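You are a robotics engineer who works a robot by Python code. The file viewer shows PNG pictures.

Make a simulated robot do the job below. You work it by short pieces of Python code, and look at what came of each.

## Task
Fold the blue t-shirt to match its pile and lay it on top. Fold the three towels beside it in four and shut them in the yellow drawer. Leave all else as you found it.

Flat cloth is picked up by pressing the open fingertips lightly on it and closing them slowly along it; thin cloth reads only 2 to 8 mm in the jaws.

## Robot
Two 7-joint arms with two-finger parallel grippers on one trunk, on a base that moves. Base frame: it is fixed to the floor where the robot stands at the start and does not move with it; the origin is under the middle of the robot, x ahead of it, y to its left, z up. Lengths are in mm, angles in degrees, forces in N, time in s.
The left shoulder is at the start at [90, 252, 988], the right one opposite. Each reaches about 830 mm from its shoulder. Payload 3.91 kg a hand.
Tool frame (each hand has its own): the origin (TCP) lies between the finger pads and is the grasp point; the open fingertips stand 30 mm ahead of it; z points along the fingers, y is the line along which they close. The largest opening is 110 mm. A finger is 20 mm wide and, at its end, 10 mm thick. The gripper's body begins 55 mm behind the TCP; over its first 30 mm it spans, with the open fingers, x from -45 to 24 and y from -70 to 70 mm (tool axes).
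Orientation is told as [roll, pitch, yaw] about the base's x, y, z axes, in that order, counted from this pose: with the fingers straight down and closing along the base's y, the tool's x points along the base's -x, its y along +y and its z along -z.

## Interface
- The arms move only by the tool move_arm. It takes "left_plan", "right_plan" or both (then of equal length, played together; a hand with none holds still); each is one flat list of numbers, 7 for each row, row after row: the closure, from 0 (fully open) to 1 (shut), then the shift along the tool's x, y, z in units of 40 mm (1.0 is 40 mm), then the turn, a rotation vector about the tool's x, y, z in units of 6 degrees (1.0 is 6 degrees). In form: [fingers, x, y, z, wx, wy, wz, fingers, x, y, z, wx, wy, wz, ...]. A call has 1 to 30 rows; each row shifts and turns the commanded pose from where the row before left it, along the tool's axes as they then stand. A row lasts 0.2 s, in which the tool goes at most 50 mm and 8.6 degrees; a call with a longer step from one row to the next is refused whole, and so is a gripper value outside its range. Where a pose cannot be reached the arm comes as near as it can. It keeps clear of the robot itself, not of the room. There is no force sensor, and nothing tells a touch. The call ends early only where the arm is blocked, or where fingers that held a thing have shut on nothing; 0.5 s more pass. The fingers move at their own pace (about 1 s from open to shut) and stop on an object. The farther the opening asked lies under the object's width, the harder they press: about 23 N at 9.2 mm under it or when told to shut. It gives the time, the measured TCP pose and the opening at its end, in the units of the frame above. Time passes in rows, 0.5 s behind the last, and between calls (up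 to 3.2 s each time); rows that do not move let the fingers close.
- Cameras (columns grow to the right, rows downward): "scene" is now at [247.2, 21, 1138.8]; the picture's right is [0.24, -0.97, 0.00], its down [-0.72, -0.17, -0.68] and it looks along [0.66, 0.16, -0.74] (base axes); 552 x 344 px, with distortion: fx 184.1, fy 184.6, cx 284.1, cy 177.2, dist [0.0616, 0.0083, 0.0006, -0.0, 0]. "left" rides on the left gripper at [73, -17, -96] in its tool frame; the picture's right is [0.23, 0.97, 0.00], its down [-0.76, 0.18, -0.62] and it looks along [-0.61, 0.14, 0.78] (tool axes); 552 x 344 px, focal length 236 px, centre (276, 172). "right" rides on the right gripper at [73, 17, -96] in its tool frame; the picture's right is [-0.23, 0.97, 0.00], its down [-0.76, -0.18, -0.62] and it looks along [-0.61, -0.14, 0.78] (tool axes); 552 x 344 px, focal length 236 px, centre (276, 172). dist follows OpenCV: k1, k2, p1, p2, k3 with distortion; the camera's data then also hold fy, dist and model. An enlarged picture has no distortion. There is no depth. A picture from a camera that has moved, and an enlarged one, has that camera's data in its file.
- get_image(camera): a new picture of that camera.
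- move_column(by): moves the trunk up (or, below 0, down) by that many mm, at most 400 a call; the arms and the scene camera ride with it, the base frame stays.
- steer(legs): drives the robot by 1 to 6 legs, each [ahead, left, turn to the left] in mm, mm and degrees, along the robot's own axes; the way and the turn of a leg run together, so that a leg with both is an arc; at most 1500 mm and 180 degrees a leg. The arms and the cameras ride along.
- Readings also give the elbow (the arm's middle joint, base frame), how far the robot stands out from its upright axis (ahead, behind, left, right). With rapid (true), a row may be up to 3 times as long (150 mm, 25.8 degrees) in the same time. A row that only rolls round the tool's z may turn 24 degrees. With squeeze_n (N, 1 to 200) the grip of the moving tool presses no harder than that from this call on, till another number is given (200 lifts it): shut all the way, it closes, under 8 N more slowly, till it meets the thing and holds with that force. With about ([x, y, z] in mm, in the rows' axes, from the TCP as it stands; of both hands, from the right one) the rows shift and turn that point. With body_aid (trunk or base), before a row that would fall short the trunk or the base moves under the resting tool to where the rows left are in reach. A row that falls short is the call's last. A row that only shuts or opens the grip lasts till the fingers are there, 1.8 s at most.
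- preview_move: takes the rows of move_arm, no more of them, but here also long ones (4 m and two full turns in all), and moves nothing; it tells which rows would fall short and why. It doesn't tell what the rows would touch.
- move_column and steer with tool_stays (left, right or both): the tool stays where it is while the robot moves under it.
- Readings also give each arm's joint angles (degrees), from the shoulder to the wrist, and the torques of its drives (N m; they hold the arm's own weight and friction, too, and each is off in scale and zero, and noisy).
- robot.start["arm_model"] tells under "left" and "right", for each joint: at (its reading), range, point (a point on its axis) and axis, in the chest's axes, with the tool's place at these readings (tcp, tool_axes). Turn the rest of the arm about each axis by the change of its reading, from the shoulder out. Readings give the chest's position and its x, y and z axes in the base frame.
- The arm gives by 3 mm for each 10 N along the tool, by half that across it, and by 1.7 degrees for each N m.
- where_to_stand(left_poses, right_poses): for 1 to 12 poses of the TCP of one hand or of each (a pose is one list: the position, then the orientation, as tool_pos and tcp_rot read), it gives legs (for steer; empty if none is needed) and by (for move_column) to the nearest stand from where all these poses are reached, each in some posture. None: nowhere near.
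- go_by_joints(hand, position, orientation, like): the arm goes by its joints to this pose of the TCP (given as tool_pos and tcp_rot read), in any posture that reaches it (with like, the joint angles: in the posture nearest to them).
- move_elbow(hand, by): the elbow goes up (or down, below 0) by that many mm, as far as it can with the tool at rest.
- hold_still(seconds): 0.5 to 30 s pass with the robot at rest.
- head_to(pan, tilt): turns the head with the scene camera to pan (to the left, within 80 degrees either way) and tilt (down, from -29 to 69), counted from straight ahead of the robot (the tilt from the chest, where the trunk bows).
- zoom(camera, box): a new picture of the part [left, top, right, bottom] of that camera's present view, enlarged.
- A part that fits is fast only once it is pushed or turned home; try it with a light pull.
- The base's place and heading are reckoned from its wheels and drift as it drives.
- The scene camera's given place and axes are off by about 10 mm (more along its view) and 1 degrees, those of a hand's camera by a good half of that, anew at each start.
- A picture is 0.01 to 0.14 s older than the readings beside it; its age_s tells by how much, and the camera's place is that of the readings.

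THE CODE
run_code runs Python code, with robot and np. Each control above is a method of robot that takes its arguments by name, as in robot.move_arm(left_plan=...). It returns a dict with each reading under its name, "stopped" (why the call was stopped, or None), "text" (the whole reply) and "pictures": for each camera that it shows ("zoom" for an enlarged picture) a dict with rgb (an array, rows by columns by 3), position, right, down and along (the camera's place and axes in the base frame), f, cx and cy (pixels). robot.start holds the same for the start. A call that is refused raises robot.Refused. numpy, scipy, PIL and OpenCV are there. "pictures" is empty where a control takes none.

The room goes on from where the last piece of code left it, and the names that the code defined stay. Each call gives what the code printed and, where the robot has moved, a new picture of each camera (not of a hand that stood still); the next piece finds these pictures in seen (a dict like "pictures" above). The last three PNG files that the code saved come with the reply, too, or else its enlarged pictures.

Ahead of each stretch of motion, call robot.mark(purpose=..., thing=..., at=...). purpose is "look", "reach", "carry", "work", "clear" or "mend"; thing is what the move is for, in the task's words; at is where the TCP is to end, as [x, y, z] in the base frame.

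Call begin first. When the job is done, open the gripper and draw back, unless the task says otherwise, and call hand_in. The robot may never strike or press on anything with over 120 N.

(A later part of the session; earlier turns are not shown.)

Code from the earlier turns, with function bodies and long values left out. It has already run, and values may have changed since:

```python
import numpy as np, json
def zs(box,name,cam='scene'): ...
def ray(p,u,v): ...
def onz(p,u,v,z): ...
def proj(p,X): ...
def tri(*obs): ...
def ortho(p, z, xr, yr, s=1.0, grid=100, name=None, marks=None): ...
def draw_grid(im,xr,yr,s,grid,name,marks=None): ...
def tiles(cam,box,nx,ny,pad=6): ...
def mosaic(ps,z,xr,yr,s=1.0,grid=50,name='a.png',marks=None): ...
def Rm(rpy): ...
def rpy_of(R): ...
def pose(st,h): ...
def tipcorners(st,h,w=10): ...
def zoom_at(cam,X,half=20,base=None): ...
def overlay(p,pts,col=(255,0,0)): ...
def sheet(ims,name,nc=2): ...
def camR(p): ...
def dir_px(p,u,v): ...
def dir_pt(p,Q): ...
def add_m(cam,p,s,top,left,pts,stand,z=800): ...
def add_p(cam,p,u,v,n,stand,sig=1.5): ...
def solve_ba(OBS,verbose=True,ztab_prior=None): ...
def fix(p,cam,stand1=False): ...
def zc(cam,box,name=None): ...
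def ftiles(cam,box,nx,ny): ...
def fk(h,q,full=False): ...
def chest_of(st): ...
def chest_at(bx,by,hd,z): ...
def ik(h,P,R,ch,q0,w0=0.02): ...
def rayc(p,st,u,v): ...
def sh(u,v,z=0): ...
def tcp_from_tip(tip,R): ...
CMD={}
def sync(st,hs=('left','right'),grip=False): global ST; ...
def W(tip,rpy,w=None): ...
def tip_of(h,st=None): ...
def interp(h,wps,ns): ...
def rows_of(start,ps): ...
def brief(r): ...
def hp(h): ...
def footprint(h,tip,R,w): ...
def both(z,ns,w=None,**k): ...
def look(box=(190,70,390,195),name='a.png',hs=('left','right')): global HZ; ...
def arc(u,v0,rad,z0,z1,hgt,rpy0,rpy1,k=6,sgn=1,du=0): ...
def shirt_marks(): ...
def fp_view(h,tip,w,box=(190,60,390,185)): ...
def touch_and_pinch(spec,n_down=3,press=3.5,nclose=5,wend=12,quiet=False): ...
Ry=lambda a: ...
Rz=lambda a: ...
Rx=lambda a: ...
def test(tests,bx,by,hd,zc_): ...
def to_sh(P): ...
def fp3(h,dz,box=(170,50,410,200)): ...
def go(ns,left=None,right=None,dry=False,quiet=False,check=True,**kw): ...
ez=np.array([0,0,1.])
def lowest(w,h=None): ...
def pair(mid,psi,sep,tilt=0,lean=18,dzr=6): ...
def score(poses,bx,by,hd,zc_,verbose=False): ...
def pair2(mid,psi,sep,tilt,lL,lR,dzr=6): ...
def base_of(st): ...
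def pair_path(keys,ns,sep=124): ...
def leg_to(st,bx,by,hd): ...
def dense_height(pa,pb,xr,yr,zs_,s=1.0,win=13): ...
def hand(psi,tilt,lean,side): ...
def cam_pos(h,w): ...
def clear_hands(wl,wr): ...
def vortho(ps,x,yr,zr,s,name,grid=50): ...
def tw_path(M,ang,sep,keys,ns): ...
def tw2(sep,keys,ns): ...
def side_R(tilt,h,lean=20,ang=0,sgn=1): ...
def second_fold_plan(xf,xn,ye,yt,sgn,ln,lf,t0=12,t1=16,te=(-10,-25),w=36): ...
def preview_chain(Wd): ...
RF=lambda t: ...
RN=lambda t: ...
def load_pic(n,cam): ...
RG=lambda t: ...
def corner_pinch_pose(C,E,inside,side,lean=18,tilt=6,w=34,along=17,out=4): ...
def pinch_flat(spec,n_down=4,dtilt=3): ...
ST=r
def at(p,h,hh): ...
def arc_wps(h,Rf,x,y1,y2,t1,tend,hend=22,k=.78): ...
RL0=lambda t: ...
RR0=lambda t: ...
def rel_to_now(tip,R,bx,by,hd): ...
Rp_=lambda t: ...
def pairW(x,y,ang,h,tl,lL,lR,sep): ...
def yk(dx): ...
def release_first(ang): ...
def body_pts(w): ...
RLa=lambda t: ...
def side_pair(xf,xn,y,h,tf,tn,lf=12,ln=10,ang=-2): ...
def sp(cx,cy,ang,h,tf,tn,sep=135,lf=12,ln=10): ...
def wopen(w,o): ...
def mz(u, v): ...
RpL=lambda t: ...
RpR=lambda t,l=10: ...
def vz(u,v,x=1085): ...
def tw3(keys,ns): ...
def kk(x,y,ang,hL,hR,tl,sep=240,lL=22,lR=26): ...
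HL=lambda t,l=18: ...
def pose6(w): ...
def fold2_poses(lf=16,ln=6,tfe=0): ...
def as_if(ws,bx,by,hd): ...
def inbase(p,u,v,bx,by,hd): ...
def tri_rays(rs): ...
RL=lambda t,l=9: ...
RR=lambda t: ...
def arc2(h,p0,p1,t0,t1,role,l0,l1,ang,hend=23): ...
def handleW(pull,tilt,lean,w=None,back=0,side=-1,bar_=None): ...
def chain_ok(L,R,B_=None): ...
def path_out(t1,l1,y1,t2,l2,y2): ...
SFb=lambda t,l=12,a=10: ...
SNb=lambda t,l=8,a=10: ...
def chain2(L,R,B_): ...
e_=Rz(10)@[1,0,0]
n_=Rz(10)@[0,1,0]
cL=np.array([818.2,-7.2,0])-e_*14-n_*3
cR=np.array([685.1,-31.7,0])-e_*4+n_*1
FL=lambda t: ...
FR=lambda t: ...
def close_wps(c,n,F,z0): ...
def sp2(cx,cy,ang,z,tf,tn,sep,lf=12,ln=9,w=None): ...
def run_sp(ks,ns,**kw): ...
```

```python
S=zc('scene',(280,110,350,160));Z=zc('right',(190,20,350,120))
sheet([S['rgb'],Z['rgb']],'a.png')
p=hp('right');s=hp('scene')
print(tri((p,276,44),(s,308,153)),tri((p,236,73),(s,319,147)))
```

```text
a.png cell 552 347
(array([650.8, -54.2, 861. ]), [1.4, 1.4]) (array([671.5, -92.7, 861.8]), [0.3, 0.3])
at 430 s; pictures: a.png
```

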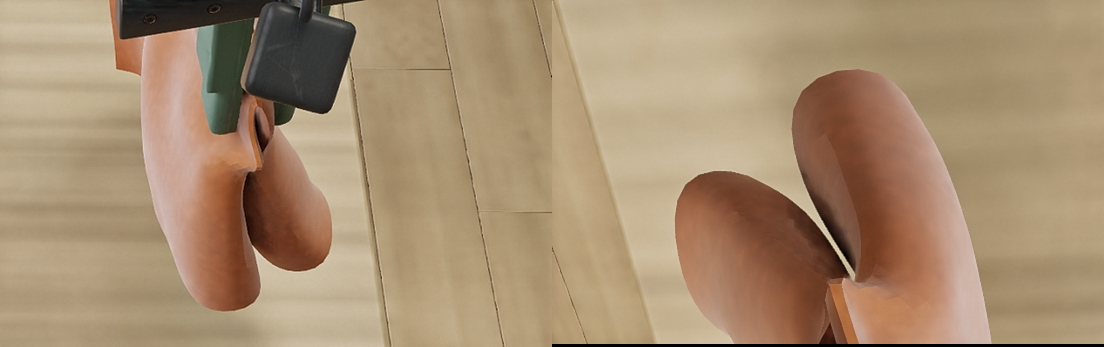

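```python
ks=[(620,-10,2,950,10,8,126,12,8),(505,30,-3,930,16,14,126,13,7),(470,48,-3,865,22,20,126,14,6),(469,54,-3,785,27,25,126,14,6)]
ks2=[(469,78,-3,742,28,26,126,14,6),(469,112,-3,702,26,24,126,14,6),(469,122,-3,686,24,22,126,14,6)]
ws=[sp2(*k) for k in ks+ks2]
print(preview_chain({'left':[w[0] for w in ws],'right':[w[1] for w in ws]}))
r=run_sp(ks,[4,4,3,3])
look((100,0,450,218),'a.png')
```

```text
right hand would fall short: row 6 (row 6: the arm would meet the robot's body; short by 17.0 mm and 1.0 degrees; another posture of the arm reaches the last pose; with body_aid the robot looks for a place from which the rows are in reach)
t=433.9 stopped=None
 left: tip [531.9  51.7 784.8] err [ 0.   1.  -0.2] rot [27.6, 12.4, -176.5] w 9.8 elb [428.1, 453.9, 966.1] q [  66   34  -78  121 -141   67   86] tq [14.17, 0.34, 4.44, 4.96, -0.21, -0.42, 0.04]
 right: tip [406.2  60.1 791.8] err [ 0.1  0.8 -0.2] rot [-25.0, -5.7, -0.5] w 10.5 elb [502.0, -103.0, 1119.1] q [ 105  -16 -118  103  -96   91  -60] tq [10.51, -2.94, 6.61, 0.84, 0.32, 0.33, 0.13] 
 chest [183.5, 51.7, 1182.4]
a.png cell 552 344
at 435 s; pictures: scene, right, left, a.png
```

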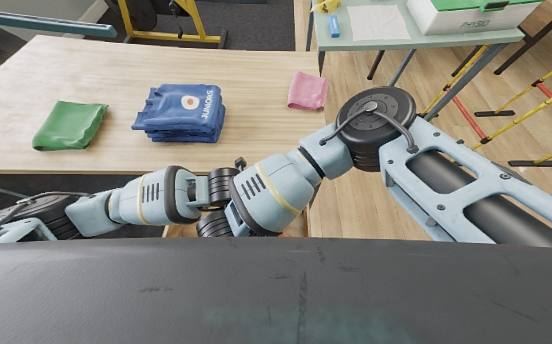

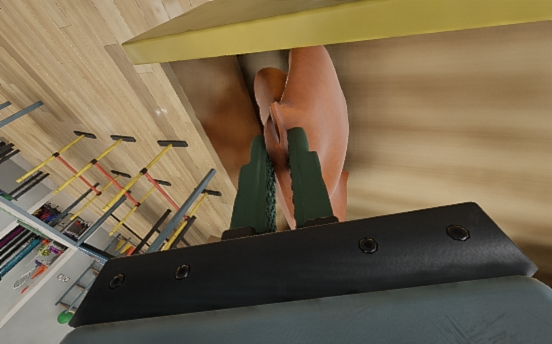

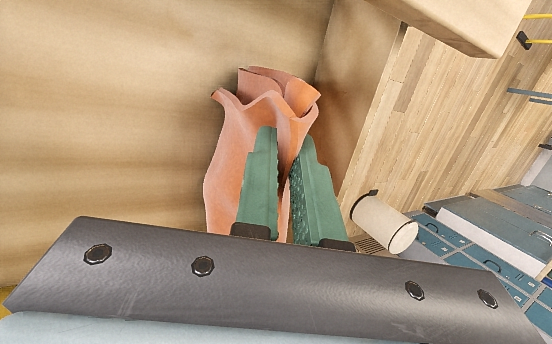

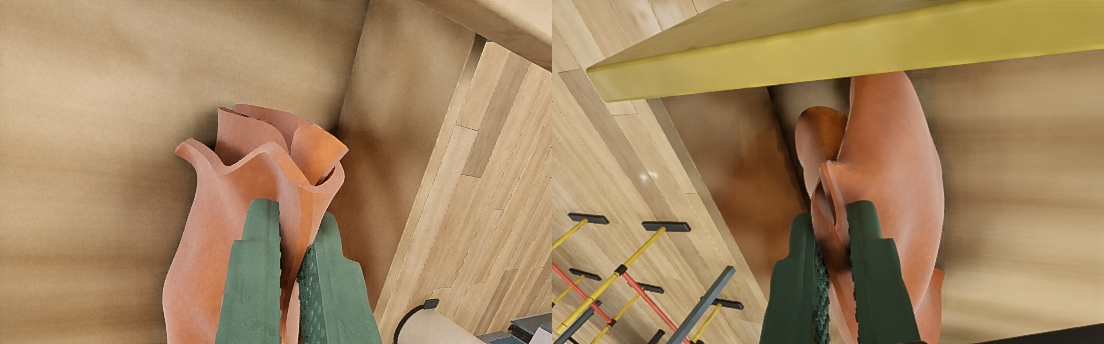

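```python
p=hp('left');q=hp('right')
def ony(p,u,v,y): o,d=ray(p,u,v);return o+d*(y-o[1])/d[1]
print('floor line',ony(p,316,78,-46).round(),ony(p,330,18,-48).round(),'wall top',ony(p,402,25,-48).round(),ony(p,342,180,-42).round())
print('right cam',ony(q,240,57,-38).round(),ony(q,162,62,-37).round(),'panel top',onz(q,330,45,766).round(),onz(q,500,27,766).round())
for tn in(18,12,6):
  for ye in(125,140):
    ks2=[(469,85,-3,768,27,min(24,tn+10),126,14,6),(469,ye-20,-3,728,27,tn+3,126,14,6),(469,ye,-3,686,24,tn,126,14,6),(469,ye+35,-3,690,5,0,126,14,6)]
    ws=[sp2(*k) for k in ks2]
    print(tn,ye,preview_chain({'left':[w[0] for w in ws],'right':[w[1] for w in ws]})[:110])
```

```text
floor line [560. -46. 682.] [616. -48. 679.] wall top [611. -48. 761.] [480. -42. 761.]
right cam [390. -38. 667.] [355. -37. 763.] panel top [361.  90. 766.] [365. 156. 766.]
18 125 every row is in reach
18 140 right hand would fall short: row 3 (row 3: the arm would meet the robot's body; short by 20.0 mm and 1.0 degre
12 125 every row is in reach
12 140 every row is in reach
6 125 every row is in reach
6 140 every row is in reach
at 435 s; pictures: scene
```

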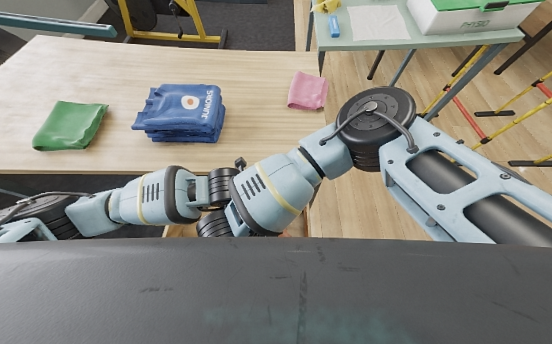

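```python
ks2=[(470,86,-3,773,28,22,126,14,6),(470,114,-3,745,28,17,126,14,6),(470,132,-3,712,26,14,126,14,6),(470,137,-3,692,24,12,126,14,6)]
r=run_sp(ks2,[2,2,2,2])
look((100,0,480,237),'a.png')
```

```text
t=436.6 stopped=None
 left: tip [532.9 134.6 692.4] err [-0.   0.9  0.4] rot [25.1, 12.5, -177.2] w 10.0 elb [382.2, 505.0, 968.0] q [  58   44  -80  113 -144   52   77] tq [11.96, 3.36, 3.85, 4.5, -0.28, -0.37, 0.0]
 right: tip [407.6 143.9 699.3] err [0.5 1.6 0.3] rot [-12.2, -6.0, -1.7] w 10.5 elb [458.1, -93.0, 1012.0] q [  83  -17 -115   85 -119   87  -68] tq [8.87, -6.85, 5.93, 3.3, 0.4, -0.16, 0.19] 
 chest [182.9, 51.9, 1183.3]
a.png cell 552 344
at 437 s; pictures: scene, right, left, a.png
```

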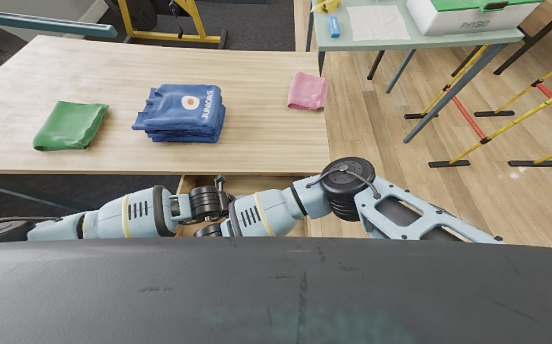

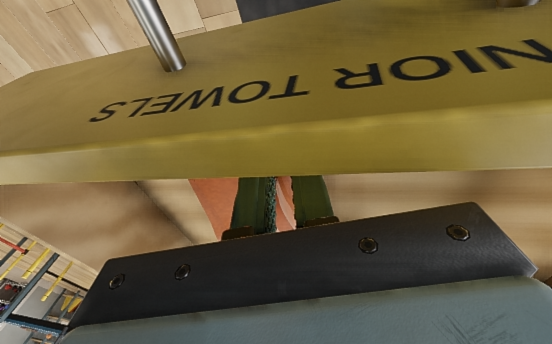

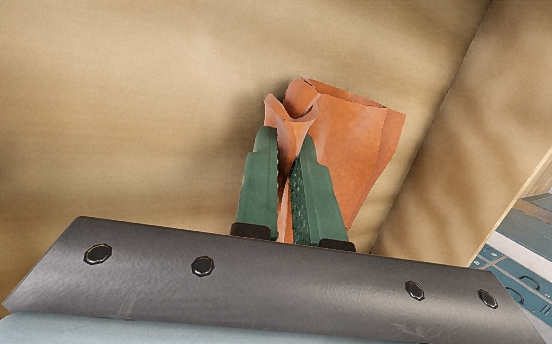

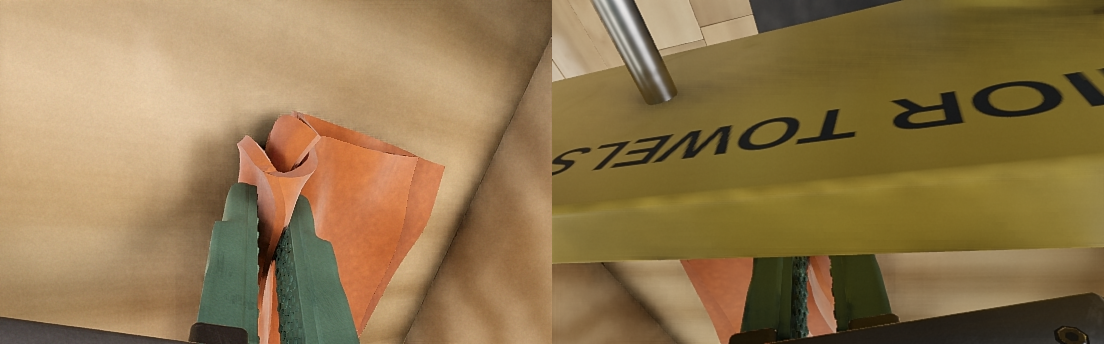

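```python
robot.mark(purpose='clear',thing='orange towel',at=[535,150,860])
ks3=[(470,160,-3,691,14,5,126,14,6,58),(471,166,-3,715,10,2,126,14,6,58),(490,140,-3,835,4,0,130,14,6,58)]
r=run_sp(ks3,[4,2,4])
look((130,0,480,218),'a.png')
```

```text
t=439.1 stopped=None
 left: tip [555.4 137.7 835.3] err [0.4 1.1 0.3] rot [4.0, 13.8, 177.8] w 58.0 elb [461.0, 458.8, 1011.1] q [  76   36  -76  125 -132   94   83] tq [14.9, 0.54, 4.25, 3.61, -0.21, -0.01, 0.08]
 right: tip [424.  145.5 841.7] err [-1.1  0.1 -0.3] rot [0.0, -6.3, -2.8] w 58.2 elb [502.1, -144.1, 1079.1] q [  96   -8 -100  108 -113   91  -62] tq [11.77, -3.12, 7.44, 1.53, -0.16, -0.05, 0.02] 
 chest [183.0, 51.8, 1183.2]
a.png cell 552 344
at 439 s; pictures: scene, right, left, a.png
```

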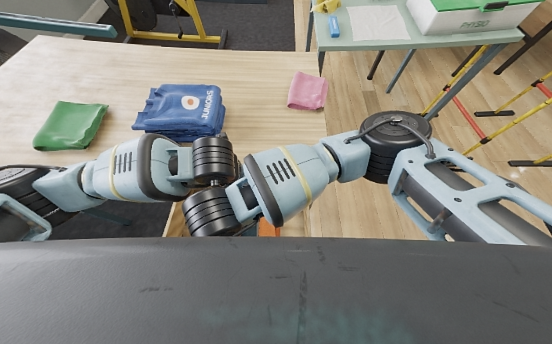

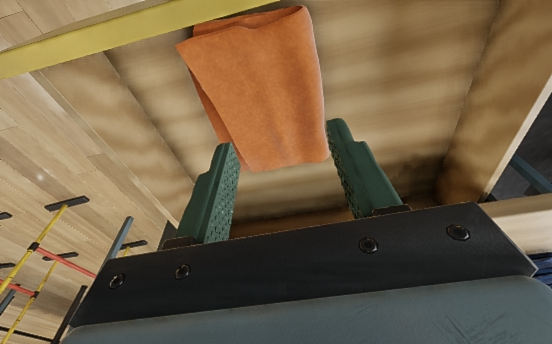

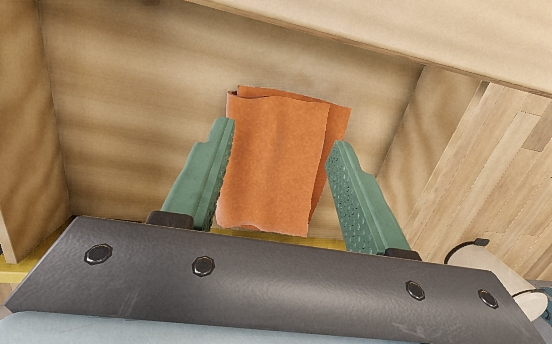

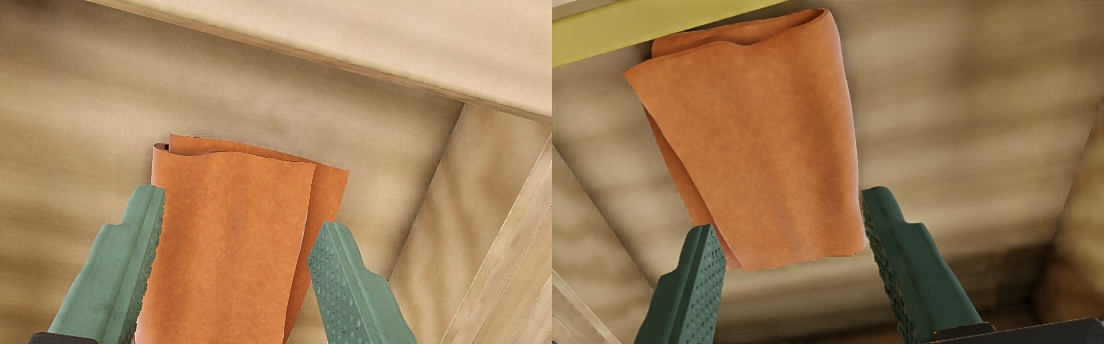

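```python
TL=ftiles('left',(0,0,440,260),3,2);TR=ftiles('right',(60,0,500,230),3,2)
mosaic(TL,686,(330,720),(-80,410),1.8,50,'a.png');mosaic(TR,686,(330,820),(-80,410),1.6,50,'b.png')
p=hp('left');q=hp('right')
print('far fold corner',tri((p,227,92),(q,329,157)),'near open corner',tri((p,307,236),(q,176,45)))
print('back floor corner',onz(q,440,183,672).round(),onz(q,300,215,672).round())
```

```text
far fold corner (array([559.6, 180.7, 714.4]), [1.6, 1.6]) near open corner (array([377.7,  56.8, 712.9]), [3.7, 3.7])
back floor corner [722. 372. 672.] [739. 108. 672.]
at 439 s; pictures: a.png, b.png
```

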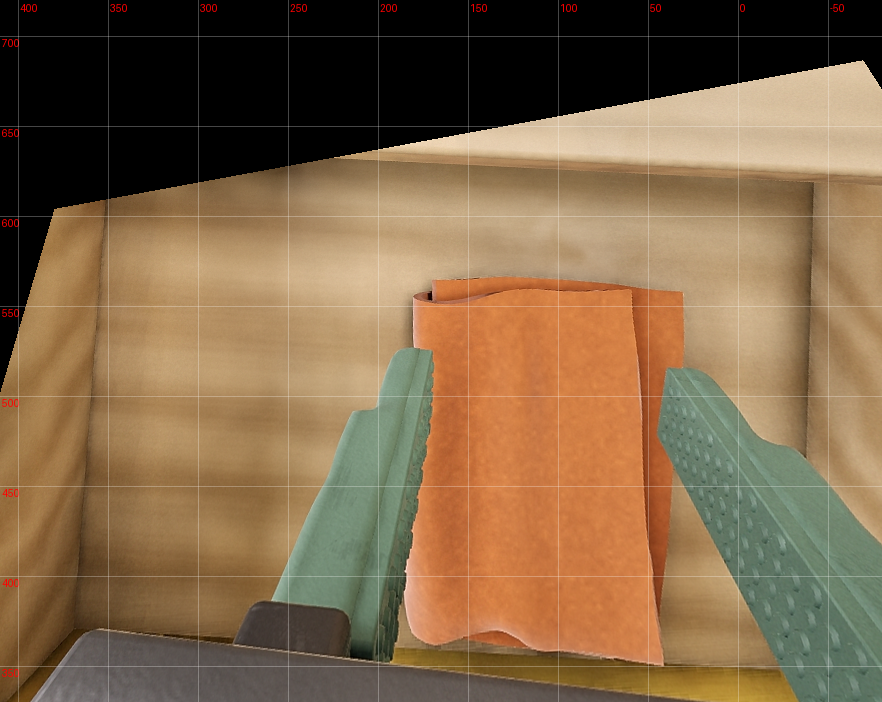

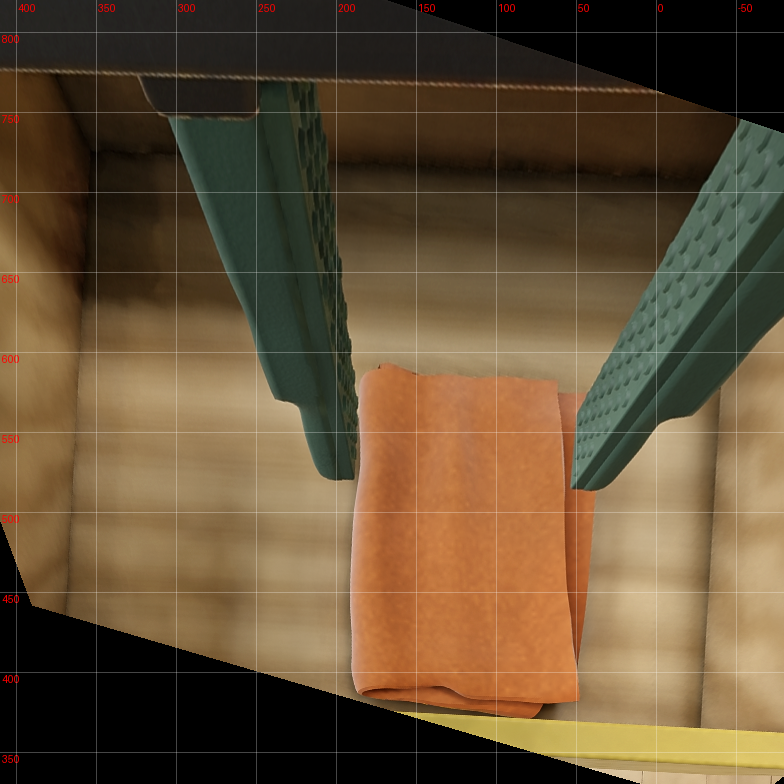

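```python
T=ftiles('scene',(278,62,338,118),1,1)
mosaic(T,818,(850,1160),(-230,60),2.2,50,'a.png')
DR=lambda ang,l:side_R(0,'near',l,ang)
for l0 in(28,35,42):
    R=[W([520,-20,880],DR(-5,10),80),W([800,-70,885],DR(-12,l0-5)),W([938,-68,870],DR(-12,l0)),W([938,-68,818],DR(-12,l0)),W([810,-40,818],DR(-6,l0-10)),W([683,-20,816],DR(0,15))]
    L=[W([570,200,880],SFb(5,14,-3))]*6
    print(l0,chain_ok(L,R),lowest(R[3]))
```

```text
28 ['right hand would fall short: row 3, 4, 5 (row 3: the arm is stretched; short by 38.0 mm and 1.0 degrees; another posture of the arm reaches '] ('body', array([ 864., -124.,  882.]), 'finger', array([929., -66., 813.]))
35 ['right hand would fall short: row 3, 4 (row 3: the arm is stretched; short by 17.0 mm and 1.0 degrees; another posture of the arm reaches the'] ('body', array([ 857., -122.,  874.]), 'finger', array([930., -66., 812.]))
42 ['right hand would fall short: row 4 (row 4: the arm is stretched; short by 52.0 mm and 0.0 degrees; another posture of the arm reaches the la'] ('body', array([ 850., -121.,  865.]), 'finger', array([931., -66., 811.]))
at 439 s; pictures: scene, a.png
```

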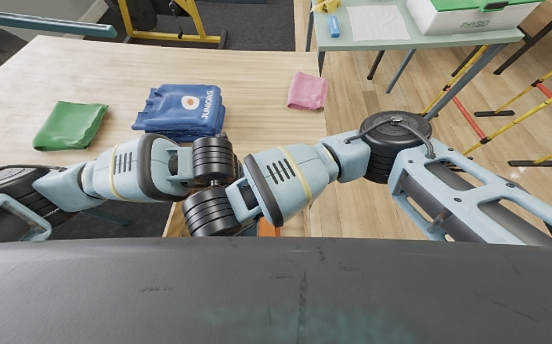

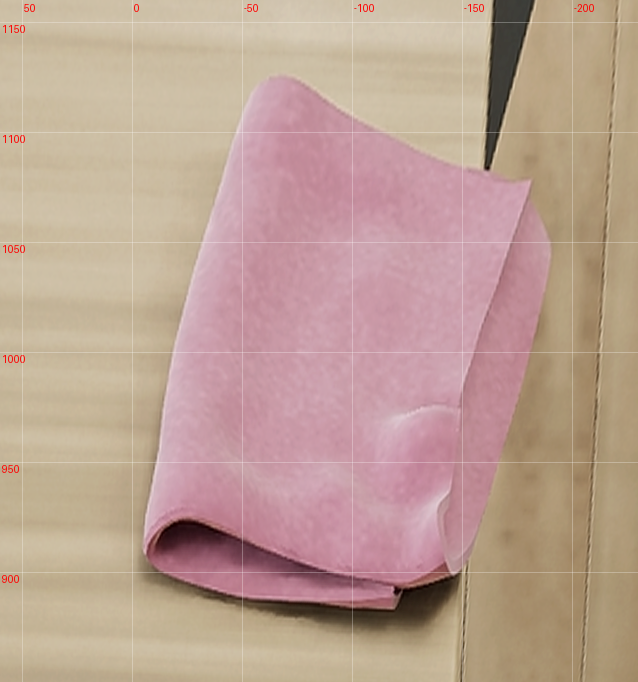

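```python
for B_ in(None,(200,30,-3)):
  for l0 in(30,38,46):
    R=[W([520,-20,880],DR(-5,10),80),W([800,-70,885],DR(-12,l0-8)),W([934,-68,862],DR(-12,l0)),W([934,-68,818],DR(-12,l0)),W([810,-40,818],DR(-6,l0-10)),W([683,-20,816],DR(0,15))]
    if B_: R=as_if(R,*B_)
    Pp=interp('right',R,[4,7,5,3,5,5])
    t=robot.preview_move(right_plan=rows_of(CMD['right'],Pp).ravel().tolist())['text']
    print(B_,l0,t[:150])
```

```text
None 30 right hand would fall short: row 15, 16, 17, 18, 19, 20, 21 (row 15: the arm is stretched; short by 25.0 mm and 2.0 degrees; another posture of the ar
None 38 right hand would fall short: row 16, 17, 18, 19, 20 (row 16: the arm is stretched; short by 11.0 mm and 1.0 degrees; another posture of the arm reache
None 46 right hand would fall short: row 18, 19 (row 18: the arm is stretched; short by 4.0 mm and 0.0 degrees; another posture of the arm reaches the last po
(200, 30, -3) 30 every row is in reach
(200, 30, -3) 38 every row is in reach
(200, 30, -3) 46 every row is in reach
at 439 s; pictures: scene
```

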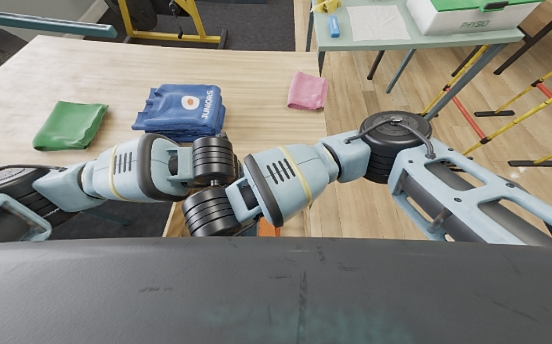

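```python
robot.mark(purpose='reach',thing='pink towel',at=[930,-70,845])
r=robot.steer(legs=[leg_to(ST,203,30,-3)]);sync(r);print(r['stopped'],r['robot x, y, heading'])
R=[W([560,-30,885],DR(-5,10),60),W([810,-70,890],DR(-10,24)),W([944,-72,866],DR(-10,33))]
L=[W([615,150,870],SFb(4,14,-3),58),W([625,170,895],SFb(4,14,-3)),W([630,170,900],SFb(4,14,-3))]
r=go([4,6,4],left=L,right=R)
sheet([fp3('right',44,(130,0,430,187)),zc('scene',(260,60,350,116))['rgb']],'a.png')
```

```text
None [200.3, 21.7, -3.5]
Traceback (most recent call last):
  File "code237", line 5, in <module>
    r=go([4,6,4],left=L,right=R)
  File "code46", line 11, in go
    r=_go(ns,left,right,quiet=quiet,**kw)
  File "code21", line 47, in go
    if not kw.get('rapid') and not dry: assert md<=50 and (mw<=8.6),(h,md,mw)
                                               ^^^^^^^^^^^^^^^^^^^^
AssertionError: ('right', np.float64(52.68792667128308), np.float64(2.476979987236896))
at 440 s; pictures: scene, right, left
```

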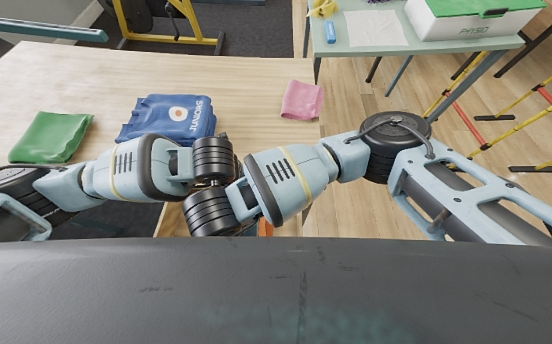

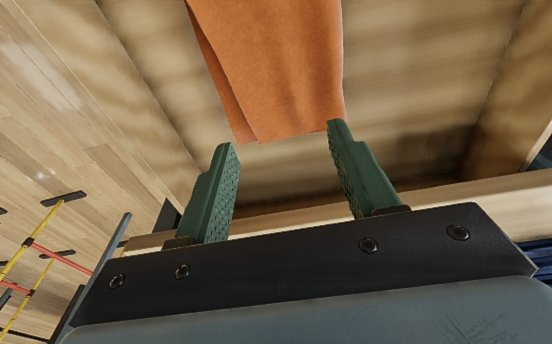

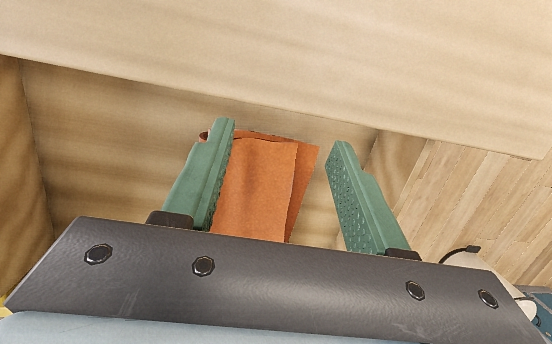

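```python
r=go([5,7,4],left=L,right=R)
sheet([fp3('right',44,(130,0,430,187)),zc('scene',(260,70,350,126))['rgb']],'a.png')
```

```text
t=444.1 stopped=None
 left: tip [629.4 169.8 900.4] err [-0.6 -0.2  0.4] rot [4.0, 13.9, 177.8] w 58.0 elb [499.9, 480.9, 1054.9] q [  82   46  -68  130 -120   96   76] tq [13.95, 2.49, 4.51, 2.15, -0.16, -0.11, 0.03]
 right: tip [943.2 -72.4 865.5] err [-0.8 -0.4 -0.5] rot [0.0, -33.0, -10.0] w 58.2 elb [566.0, -207.1, 1112.9] q [ 102   -2  -96   37 -120   58 -122] tq [21.13, -1.32, 4.32, -0.26, -0.53, -0.48, 0.19] 
 chest [234.6, 23.4, 1183.4]
a.png cell 552 347
at 444 s; pictures: scene, right, left, a.png
```

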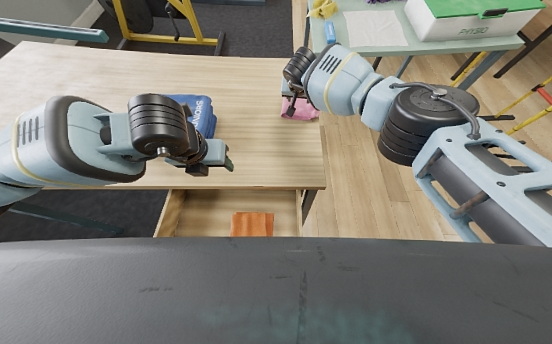

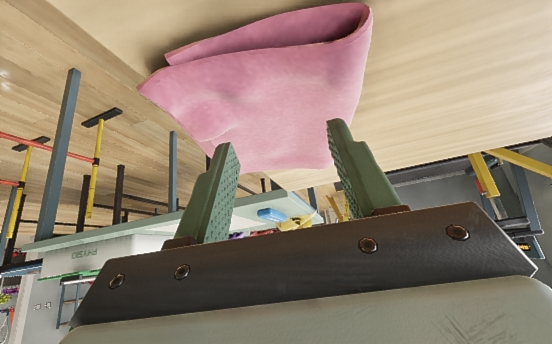

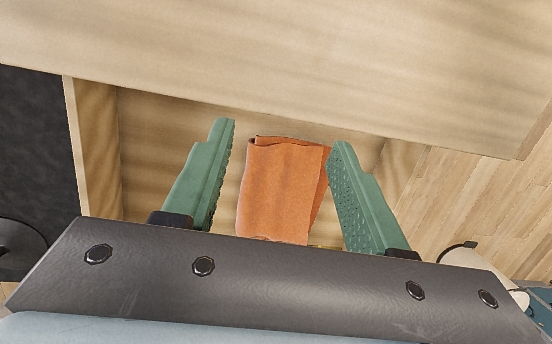

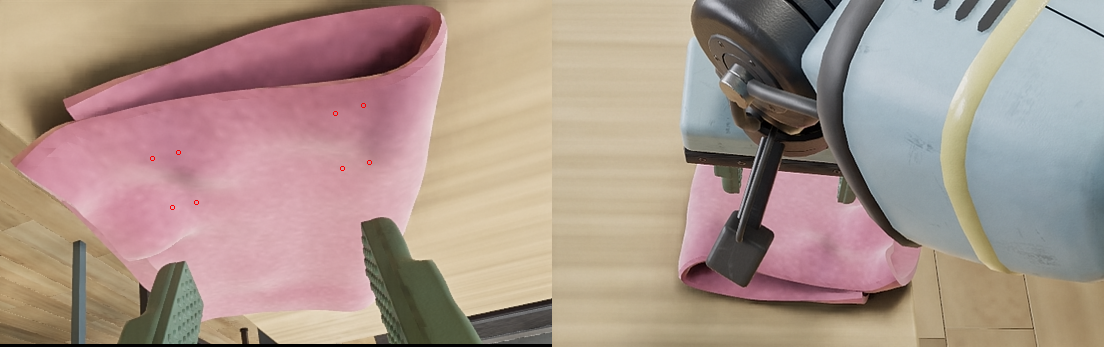

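```python
robot.mark(purpose='work',thing='pink towel',at=[680,-30,845])
r=go([2,3,1],right=[W([950,-90,843],DR(-10,33)),W([952,-70,826],DR(-10,33)),W([952,-68,819],DR(-10,33))])
sheet([zc('right',(100,0,420,200))['rgb'],zc('scene',(260,70,350,126))['rgb']],'a.png')
```

```text
t=446.8 stopped=None
 left: tip [629.3 170.3 900.6] err [-0.7  0.3  0.6] rot [4.1, 13.9, 177.9] w 58.0 elb [499.9, 480.9, 1054.9] q [  82   46  -68  130 -120   96   76] tq [14.18, 2.41, 4.65, 2.28, -0.14, -0.11, 0.01]
 right: tip [949.3 -68.6 819.8] err [-2.7 -0.6  0.8] rot [-0.1, -33.1, -9.8] w 58.2 elb [546.8, -136.1, 1086.2] q [  93  -15  -56   11 -153   51 -139] tq [18.06, -3.95, 1.66, 3.73, -0.06, -0.21, 0.17] 
 chest [234.4, 23.9, 1183.8]
a.png cell 552 347
at 447 s; pictures: scene, right, a.png
```

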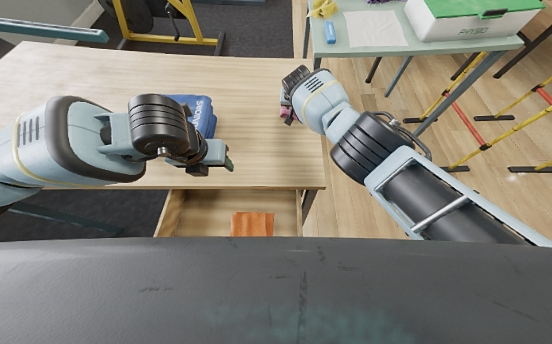

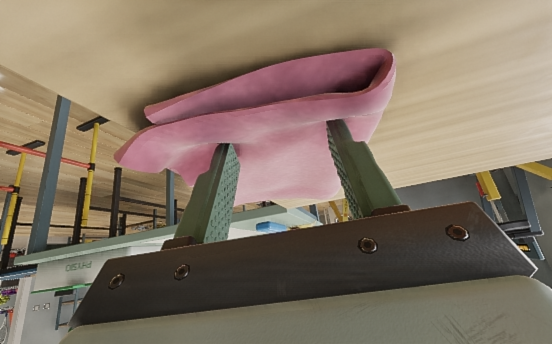

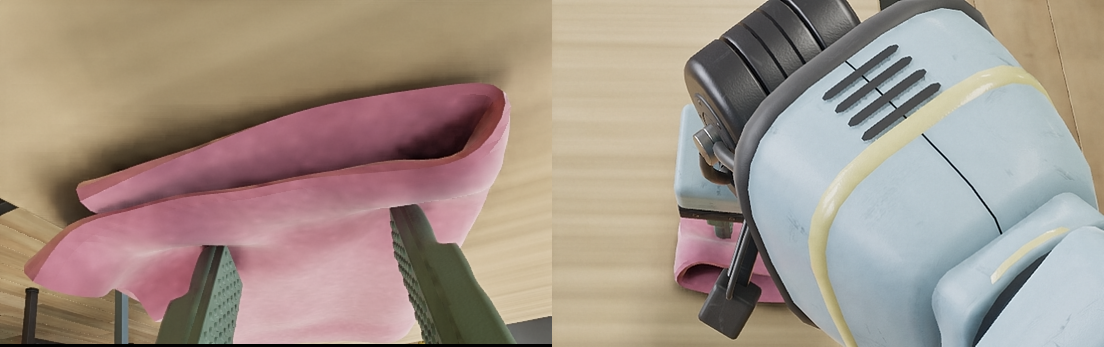

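```python
r=go([1,5],right=[W([947,-68,816.5],DR(-10,33)),W([880,-52,816],DR(-7,31))])
sheet([zc('right',(100,0,420,200))['rgb'],zc('scene',(250,80,350,142))['rgb']],'a.png')
```

```text
t=448.4 stopped=None
 left: tip [629.2 170.3 900.7] err [-0.8  0.3  0.7] rot [4.1, 13.9, 177.9] w 58.0 elb [499.9, 480.9, 1054.9] q [  82   46  -68  130 -120   96   76] tq [14.57, 1.6, 4.57, 2.08, -0.14, -0.04, 0.05]
 right: tip [881.2 -51.7 820.3] err [1.2 0.3 4.3] rot [-0.1, -31.5, -6.8] w 58.2 elb [541.1, -246.0, 1031.9] q [  86    5  -72   59 -147   71 -121] tq [13.93, -1.64, 3.92, 1.71, 0.44, 0.3, 0.08] 
 chest [234.4, 23.7, 1183.2]
a.png cell 552 347
at 448 s; pictures: scene, right, a.png
```

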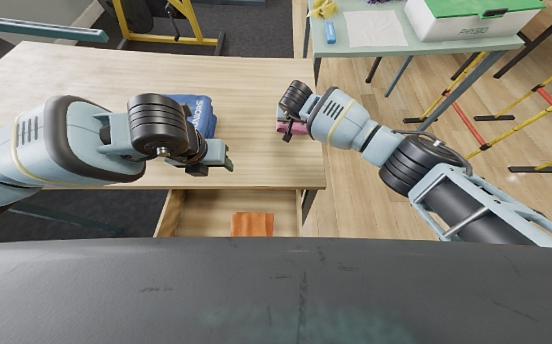

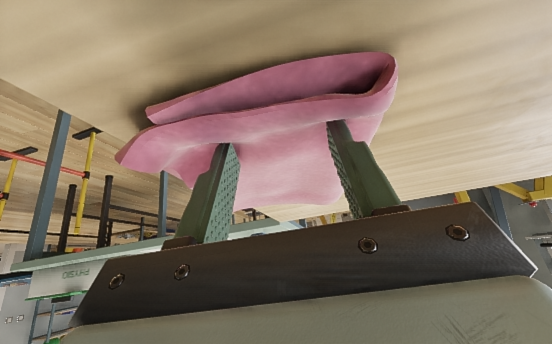

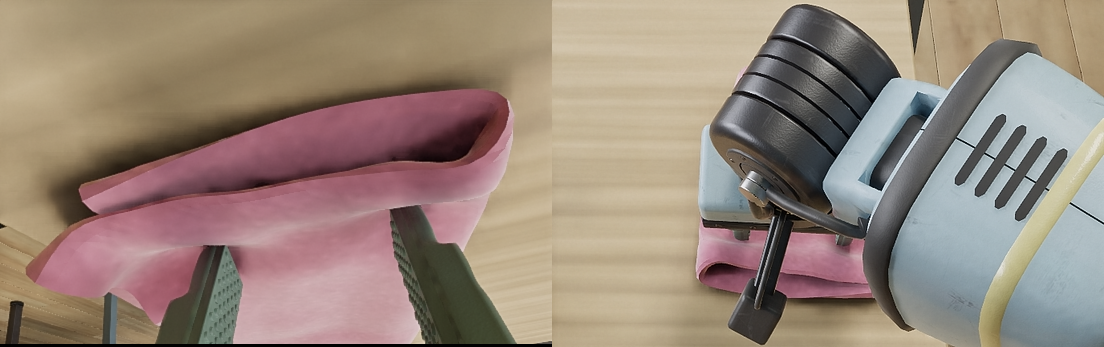

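```python
r=go([10],right=[W([715,-20,816],DR(2,22))],quiet=True);print((tip_of('right',r)-tip_of('right')).round(1))
robot.mark(purpose='reach',thing='pink towel',at=[825,15,835])
FL=lambda t:side_R(t,'far',11,-2);FR=lambda t:side_R(t,'near',9,-2)
r=go([2,7],left=[W([650,165,900],SFb(5,14,-3)),W([826,14,870],FL(10),60)],right=[W([712,-20,858],DR(2,20)),W([690,18,876],FR(10),60)])
sheet([fp3('left',62,(130,0,450,200)),fp3('right',62,(130,0,450,200))],'a.png')
```

```text
[1.5 0.3 3.5]
t=453.1 stopped=None
 left: tip [824.8  14.1 870.3] err [-1.2  0.1  0.3] rot [10.2, 10.5, 179.8] w 58.0 elb [580.9, 284.1, 1064.0] q [  91   10  -68   65 -119   82   52] tq [21.9, -1.01, 4.32, 3.43, -0.05, -0.27, 0.08]
 right: tip [689.   17.9 876.7] err [-1.  -0.1  0.7] rot [-10.5, -8.8, -0.2] w 58.2 elb [556.0, -233.0, 1070.9] q [  93    3  -81   85 -121  104 -105] tq [17.09, -2.55, 6.81, 1.82, -0.18, 0.13, 0.09] 
 chest [234.2, 23.5, 1184.7]
a.png cell 552 344
at 453 s; pictures: scene, right, left, a.png
```

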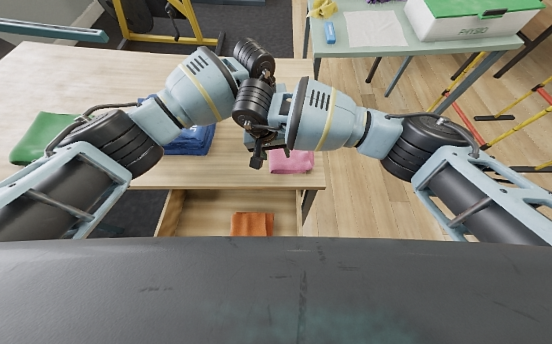

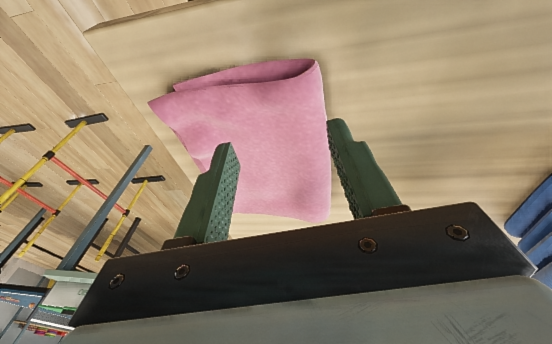

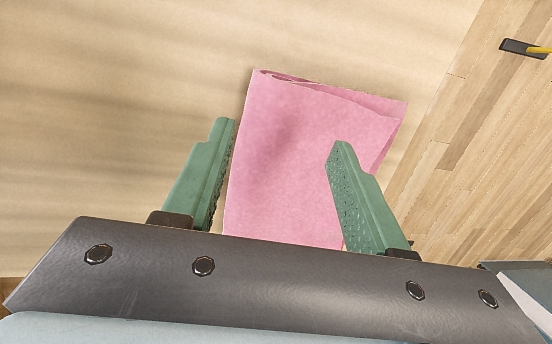

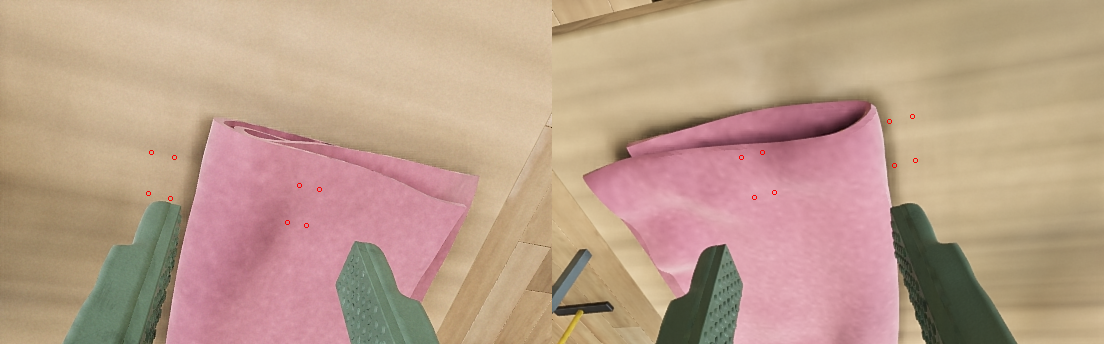

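```python
e_=Rz(-4)@[1,0,0];n_=Rz(-4)@[0,1,0]
cL=np.array([828,5,0.]);cR=np.array([700,17.5,0.])
FL=lambda t:side_R(t,'far',11,-4);FR=lambda t:side_R(t,'near',9,-4)
r=go([3,1,1],left=[W(cL+ez*820,FL(10),58),W(cL+ez*809,FL(10)),W(cL+ez*801,FL(10))],right=[W(cR+ez*826,FR(10),58),W(cR+ez*815,FR(10)),W(cR+ez*807.5,FR(10))])
z0=[zc(h,(150,50,420,218))['rgb'] for h in('left','right')]
sheet(z0,'a.png')
```

```text
t=454.9 stopped=None
 left: tip [827.4   5.  803.9] err [-0.6  0.   2.9] rot [10.4, 10.9, 178.1] w 58.0 elb [581.0, 269.8, 1062.0] q [  92    7  -82   57 -112   68   50] tq [19.07, -2.19, 3.23, 1.57, 0.0, -0.19, 0.01]
 right: tip [699.5  17.1 811.3] err [-0.5 -0.4  3.8] rot [-10.4, -9.1, -2.3] w 58.2 elb [545.9, -225.0, 1044.1] q [  89    2  -85   77 -125   96 -106] tq [12.6, -2.61, 5.32, 2.39, 0.23, -0.2, 0.11] 
 chest [233.9, 23.5, 1183.7]
a.png cell 552 344
at 455 s; pictures: scene, right, left, a.png
```

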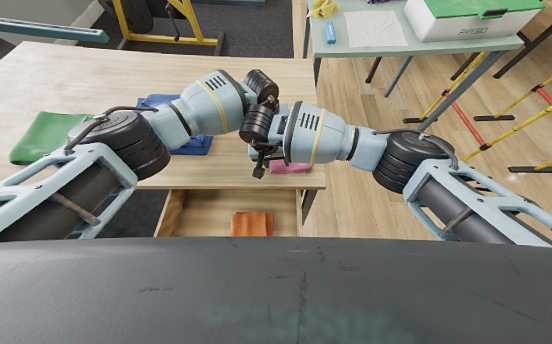

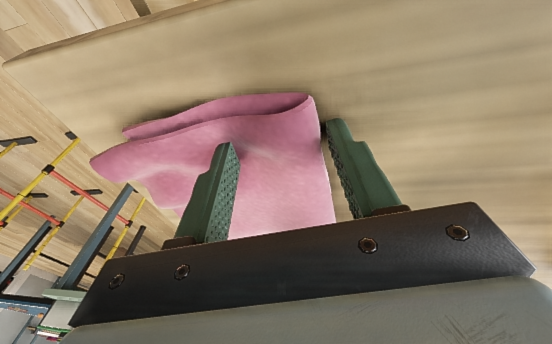

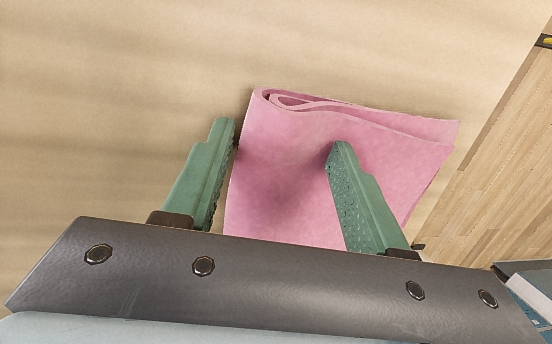

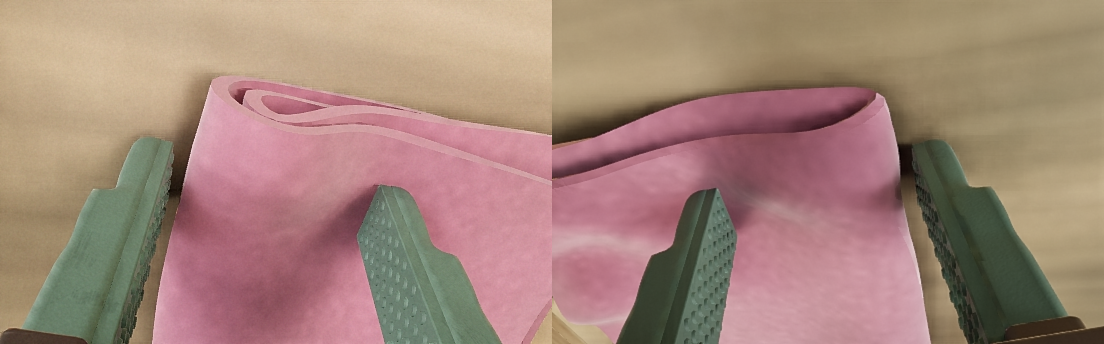

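```python
r=go([1,2,2,2,1,1],left=close_wps(cL,n_,FL,801),right=close_wps(cR,n_,FR,807))
z0=[zc(h,(150,50,420,218))['rgb'] for h in('left','right')]
if r['left_width']>9 and r['right_width']>9:
    robot.mark(purpose='carry',thing='pink towel',at=[541,250,730])
    r=run_sp([(763,-14,-5,860,18,16,128,11,9),(750,-5,-3,950,4,2,128,12,9)],[3,4])
sheet(z0+[zc(h,(130,0,450,200))['rgb'] for h in('left','right')],'a.png')
```

```text
t=457.8 stopped=None
 left: tip [825.1 -12.7 804.9] err [-1.5  1.3  4.4] rot [22.5, 10.2, -179.8] w 14.2 elb [584.1, 291.0, 1071.0] q [ 94  11 -89  59 -97  55  48] tq [18.83, -2.04, 3.24, 0.65, -0.12, -0.52, 0.01]
 right: tip [698.5   1.  811.6] err [-0.1  2.5  5.1] rot [-22.0, -8.9, -0.3] w 18.0 elb [549.0, -198.1, 1053.0] q [  91   -3  -90   71 -126  103 -107] tq [10.55, -1.85, 3.7, 0.89, 0.65, 0.37, -0.01] 
 chest [233.7, 24.3, 1182.8]
t=460.4 stopped=None
 left: tip [812.4  -8.2 950.6] err [-1.5  0.2  0.6] rot [4.2, 12.0, 177.6] w 12.8 elb [601.1, 269.9, 1172.0] q [112   8 -91  67 -98  79  61] tq [22.54, 0.09, 4.86, -0.58, -0.24, -0.16, 0.05]
 right: tip [685.3   0.7 956.5] err [-0.8  0.4 -0.5] rot [-2.0, -9.1, -2.7] w 14.8 elb [565.2, -281.8, 1124.1] q [ 103   11  -79   95 -108  101 -100] tq [16.52, -1.42, 7.98, 0.97, -0.18, -0.2, 0.1] 
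 chest [234.7, 23.7, 1183.3]
a.png cell 552 344
at 461 s; pictures: scene, right, left, a.png
```

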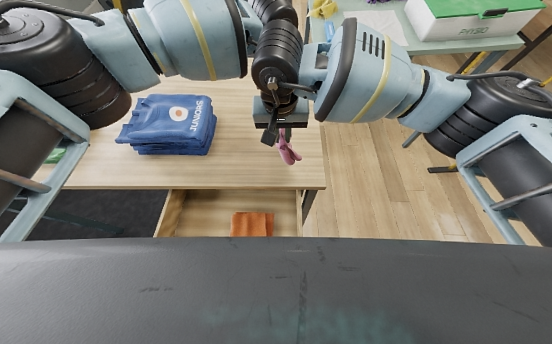

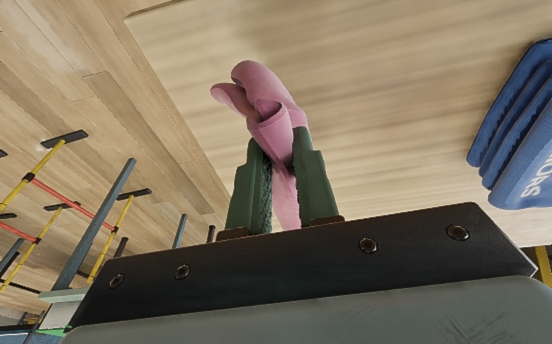

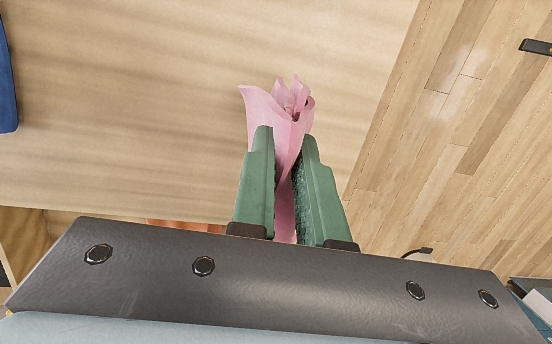

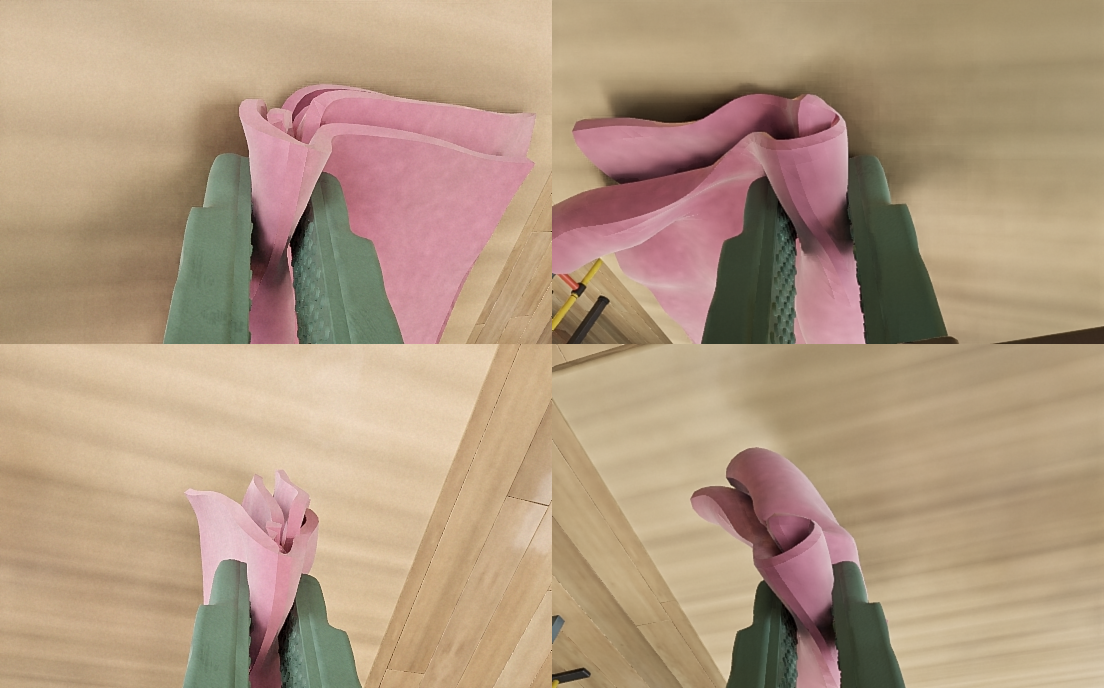

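```python
B=(140,262,-3)
ks=[(500,232,-3,925,16,14,128,13,7),(470,228,-3,865,22,20,128,14,6),(470,228,-3,790,24,22,128,14,6),(470,258,-3,772,20,18,128,13,6),(470,282,-3,742,12,10,128,12,6),(470,298,-3,704,0,0,128,10,6),(470,320,-3,704,-2,-2,128,10,6)]
ws=[sp2(*k) for k in ks]
print(chain_ok([w[0] for w in ws],[w[1] for w in ws],B))
print([lowest(w[0])[1] for w in ws[2:]],[lowest(w[1])[1] for w in ws[2:]])
r=run_sp([(590,-15,-3,945,10,8,128,12,8)],[5],quiet=True)
r=robot.steer(legs=[leg_to(ST,*B)]);sync(r);print(r['stopped'],r['robot x, y, heading']);brief(r)
```

```text
['every row is in reach']
[array([475., 321., 827.]), array([476., 348., 816.]), array([477., 366., 800.]), array([479., 368., 780.]), array([471., 247., 777.])] [array([378., 331., 847.]), array([378., 357., 835.]), array([378., 372., 818.]), array([370., 235., 793.]), array([370., 254., 791.])]
None [135.8, 265.0, -2.6]
t=465.9 stopped=None
 left: tip [589.4 223.6 945.4] err [0. 0. 0.] rot [10.0, 11.8, 179.2] w 12.8 elb [531.0, 571.0, 1173.0] q [ 112   18  -93  108 -103   78   93] tq [19.08, -0.19, 5.7, -0.99, -0.26, -0.08, 0.07]
 right: tip [461.9 230.1 951.2] err [0. 0. 0.] rot [-7.9, -7.5, -1.5] w 14.5 elb [508.2, -38.0, 1177.9] q [113  11 -92 123 -95  98 -69] tq [12.68, -0.88, 8.05, 0.73, 0.13, 0.0, 0.0] 
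 chest [171.0, 261.8, 1183.5]
at 466 s; pictures: scene, right, left
```

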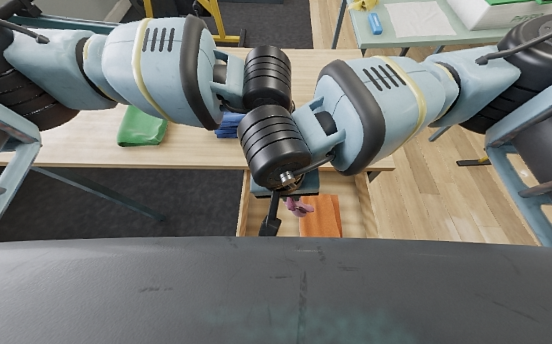

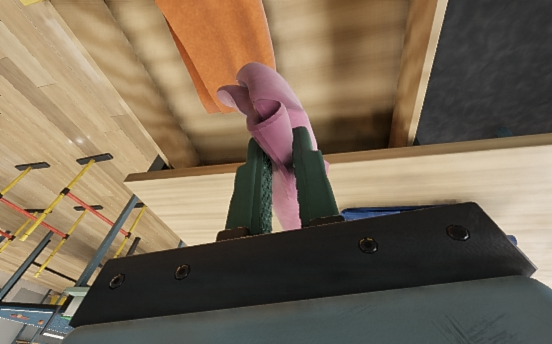

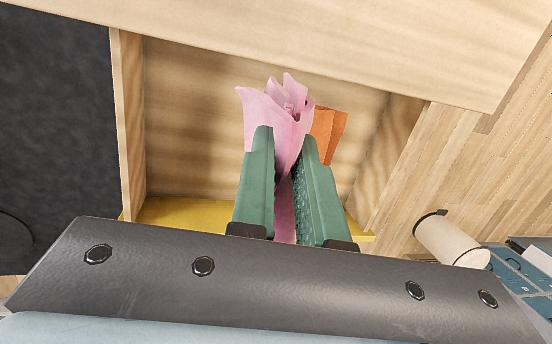

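```python
p=hp('left');q=hp('right');s=hp('scene')
print('left wall inner top',onz(p,119,30,761).round(),onz(p,131,218,761).round(),onz(q,440,5,761).round(),onz(q,408,143,761).round())
print('panel inner top',onz(p,200,228,766).round(),onz(p,365,235,766).round())
print('table edge',onz(p,120,27,798).round(),onz(q,420,150,798).round())
print('floor/left wall',onz(p,143,40,673).round(),onz(p,147,195,673).round())
print('orange fold',onz(q,262,5,695).round(),onz(q,274,60,695).round(),onz(s,301,200,695).round(),onz(s,300,235,695).round())
print('pink ends',tri((q,245,66),(s,299,215)),tri((q,218,91),(s,314,210)))
S=zc('scene',(265,180,355,236));Z=zc('right',(190,40,350,140));sheet([S['rgb'],Z['rgb']],'a.png')
```

```text
left wall inner top [624. 362. 761.] [376. 378. 761.] [467. 380. 761.] [649. 369. 761.]
panel inner top [358. 278. 766.] [330. -45. 766.]
table edge [629. 349. 798.] [631. 373. 798.]
floor/left wall [613. 362. 673.] [356. 377. 673.]
orange fold [431. 190. 695.] [503. 185. 695.] [547. 173. 695.] [423. 187. 695.]
pink ends (array([432.2, 206.3, 891.8]), [0.7, 0.7]) (array([454.4, 163.5, 865.9]), [1.9, 1.9])
a.png cell 552 347
at 467 s; pictures: a.png
```

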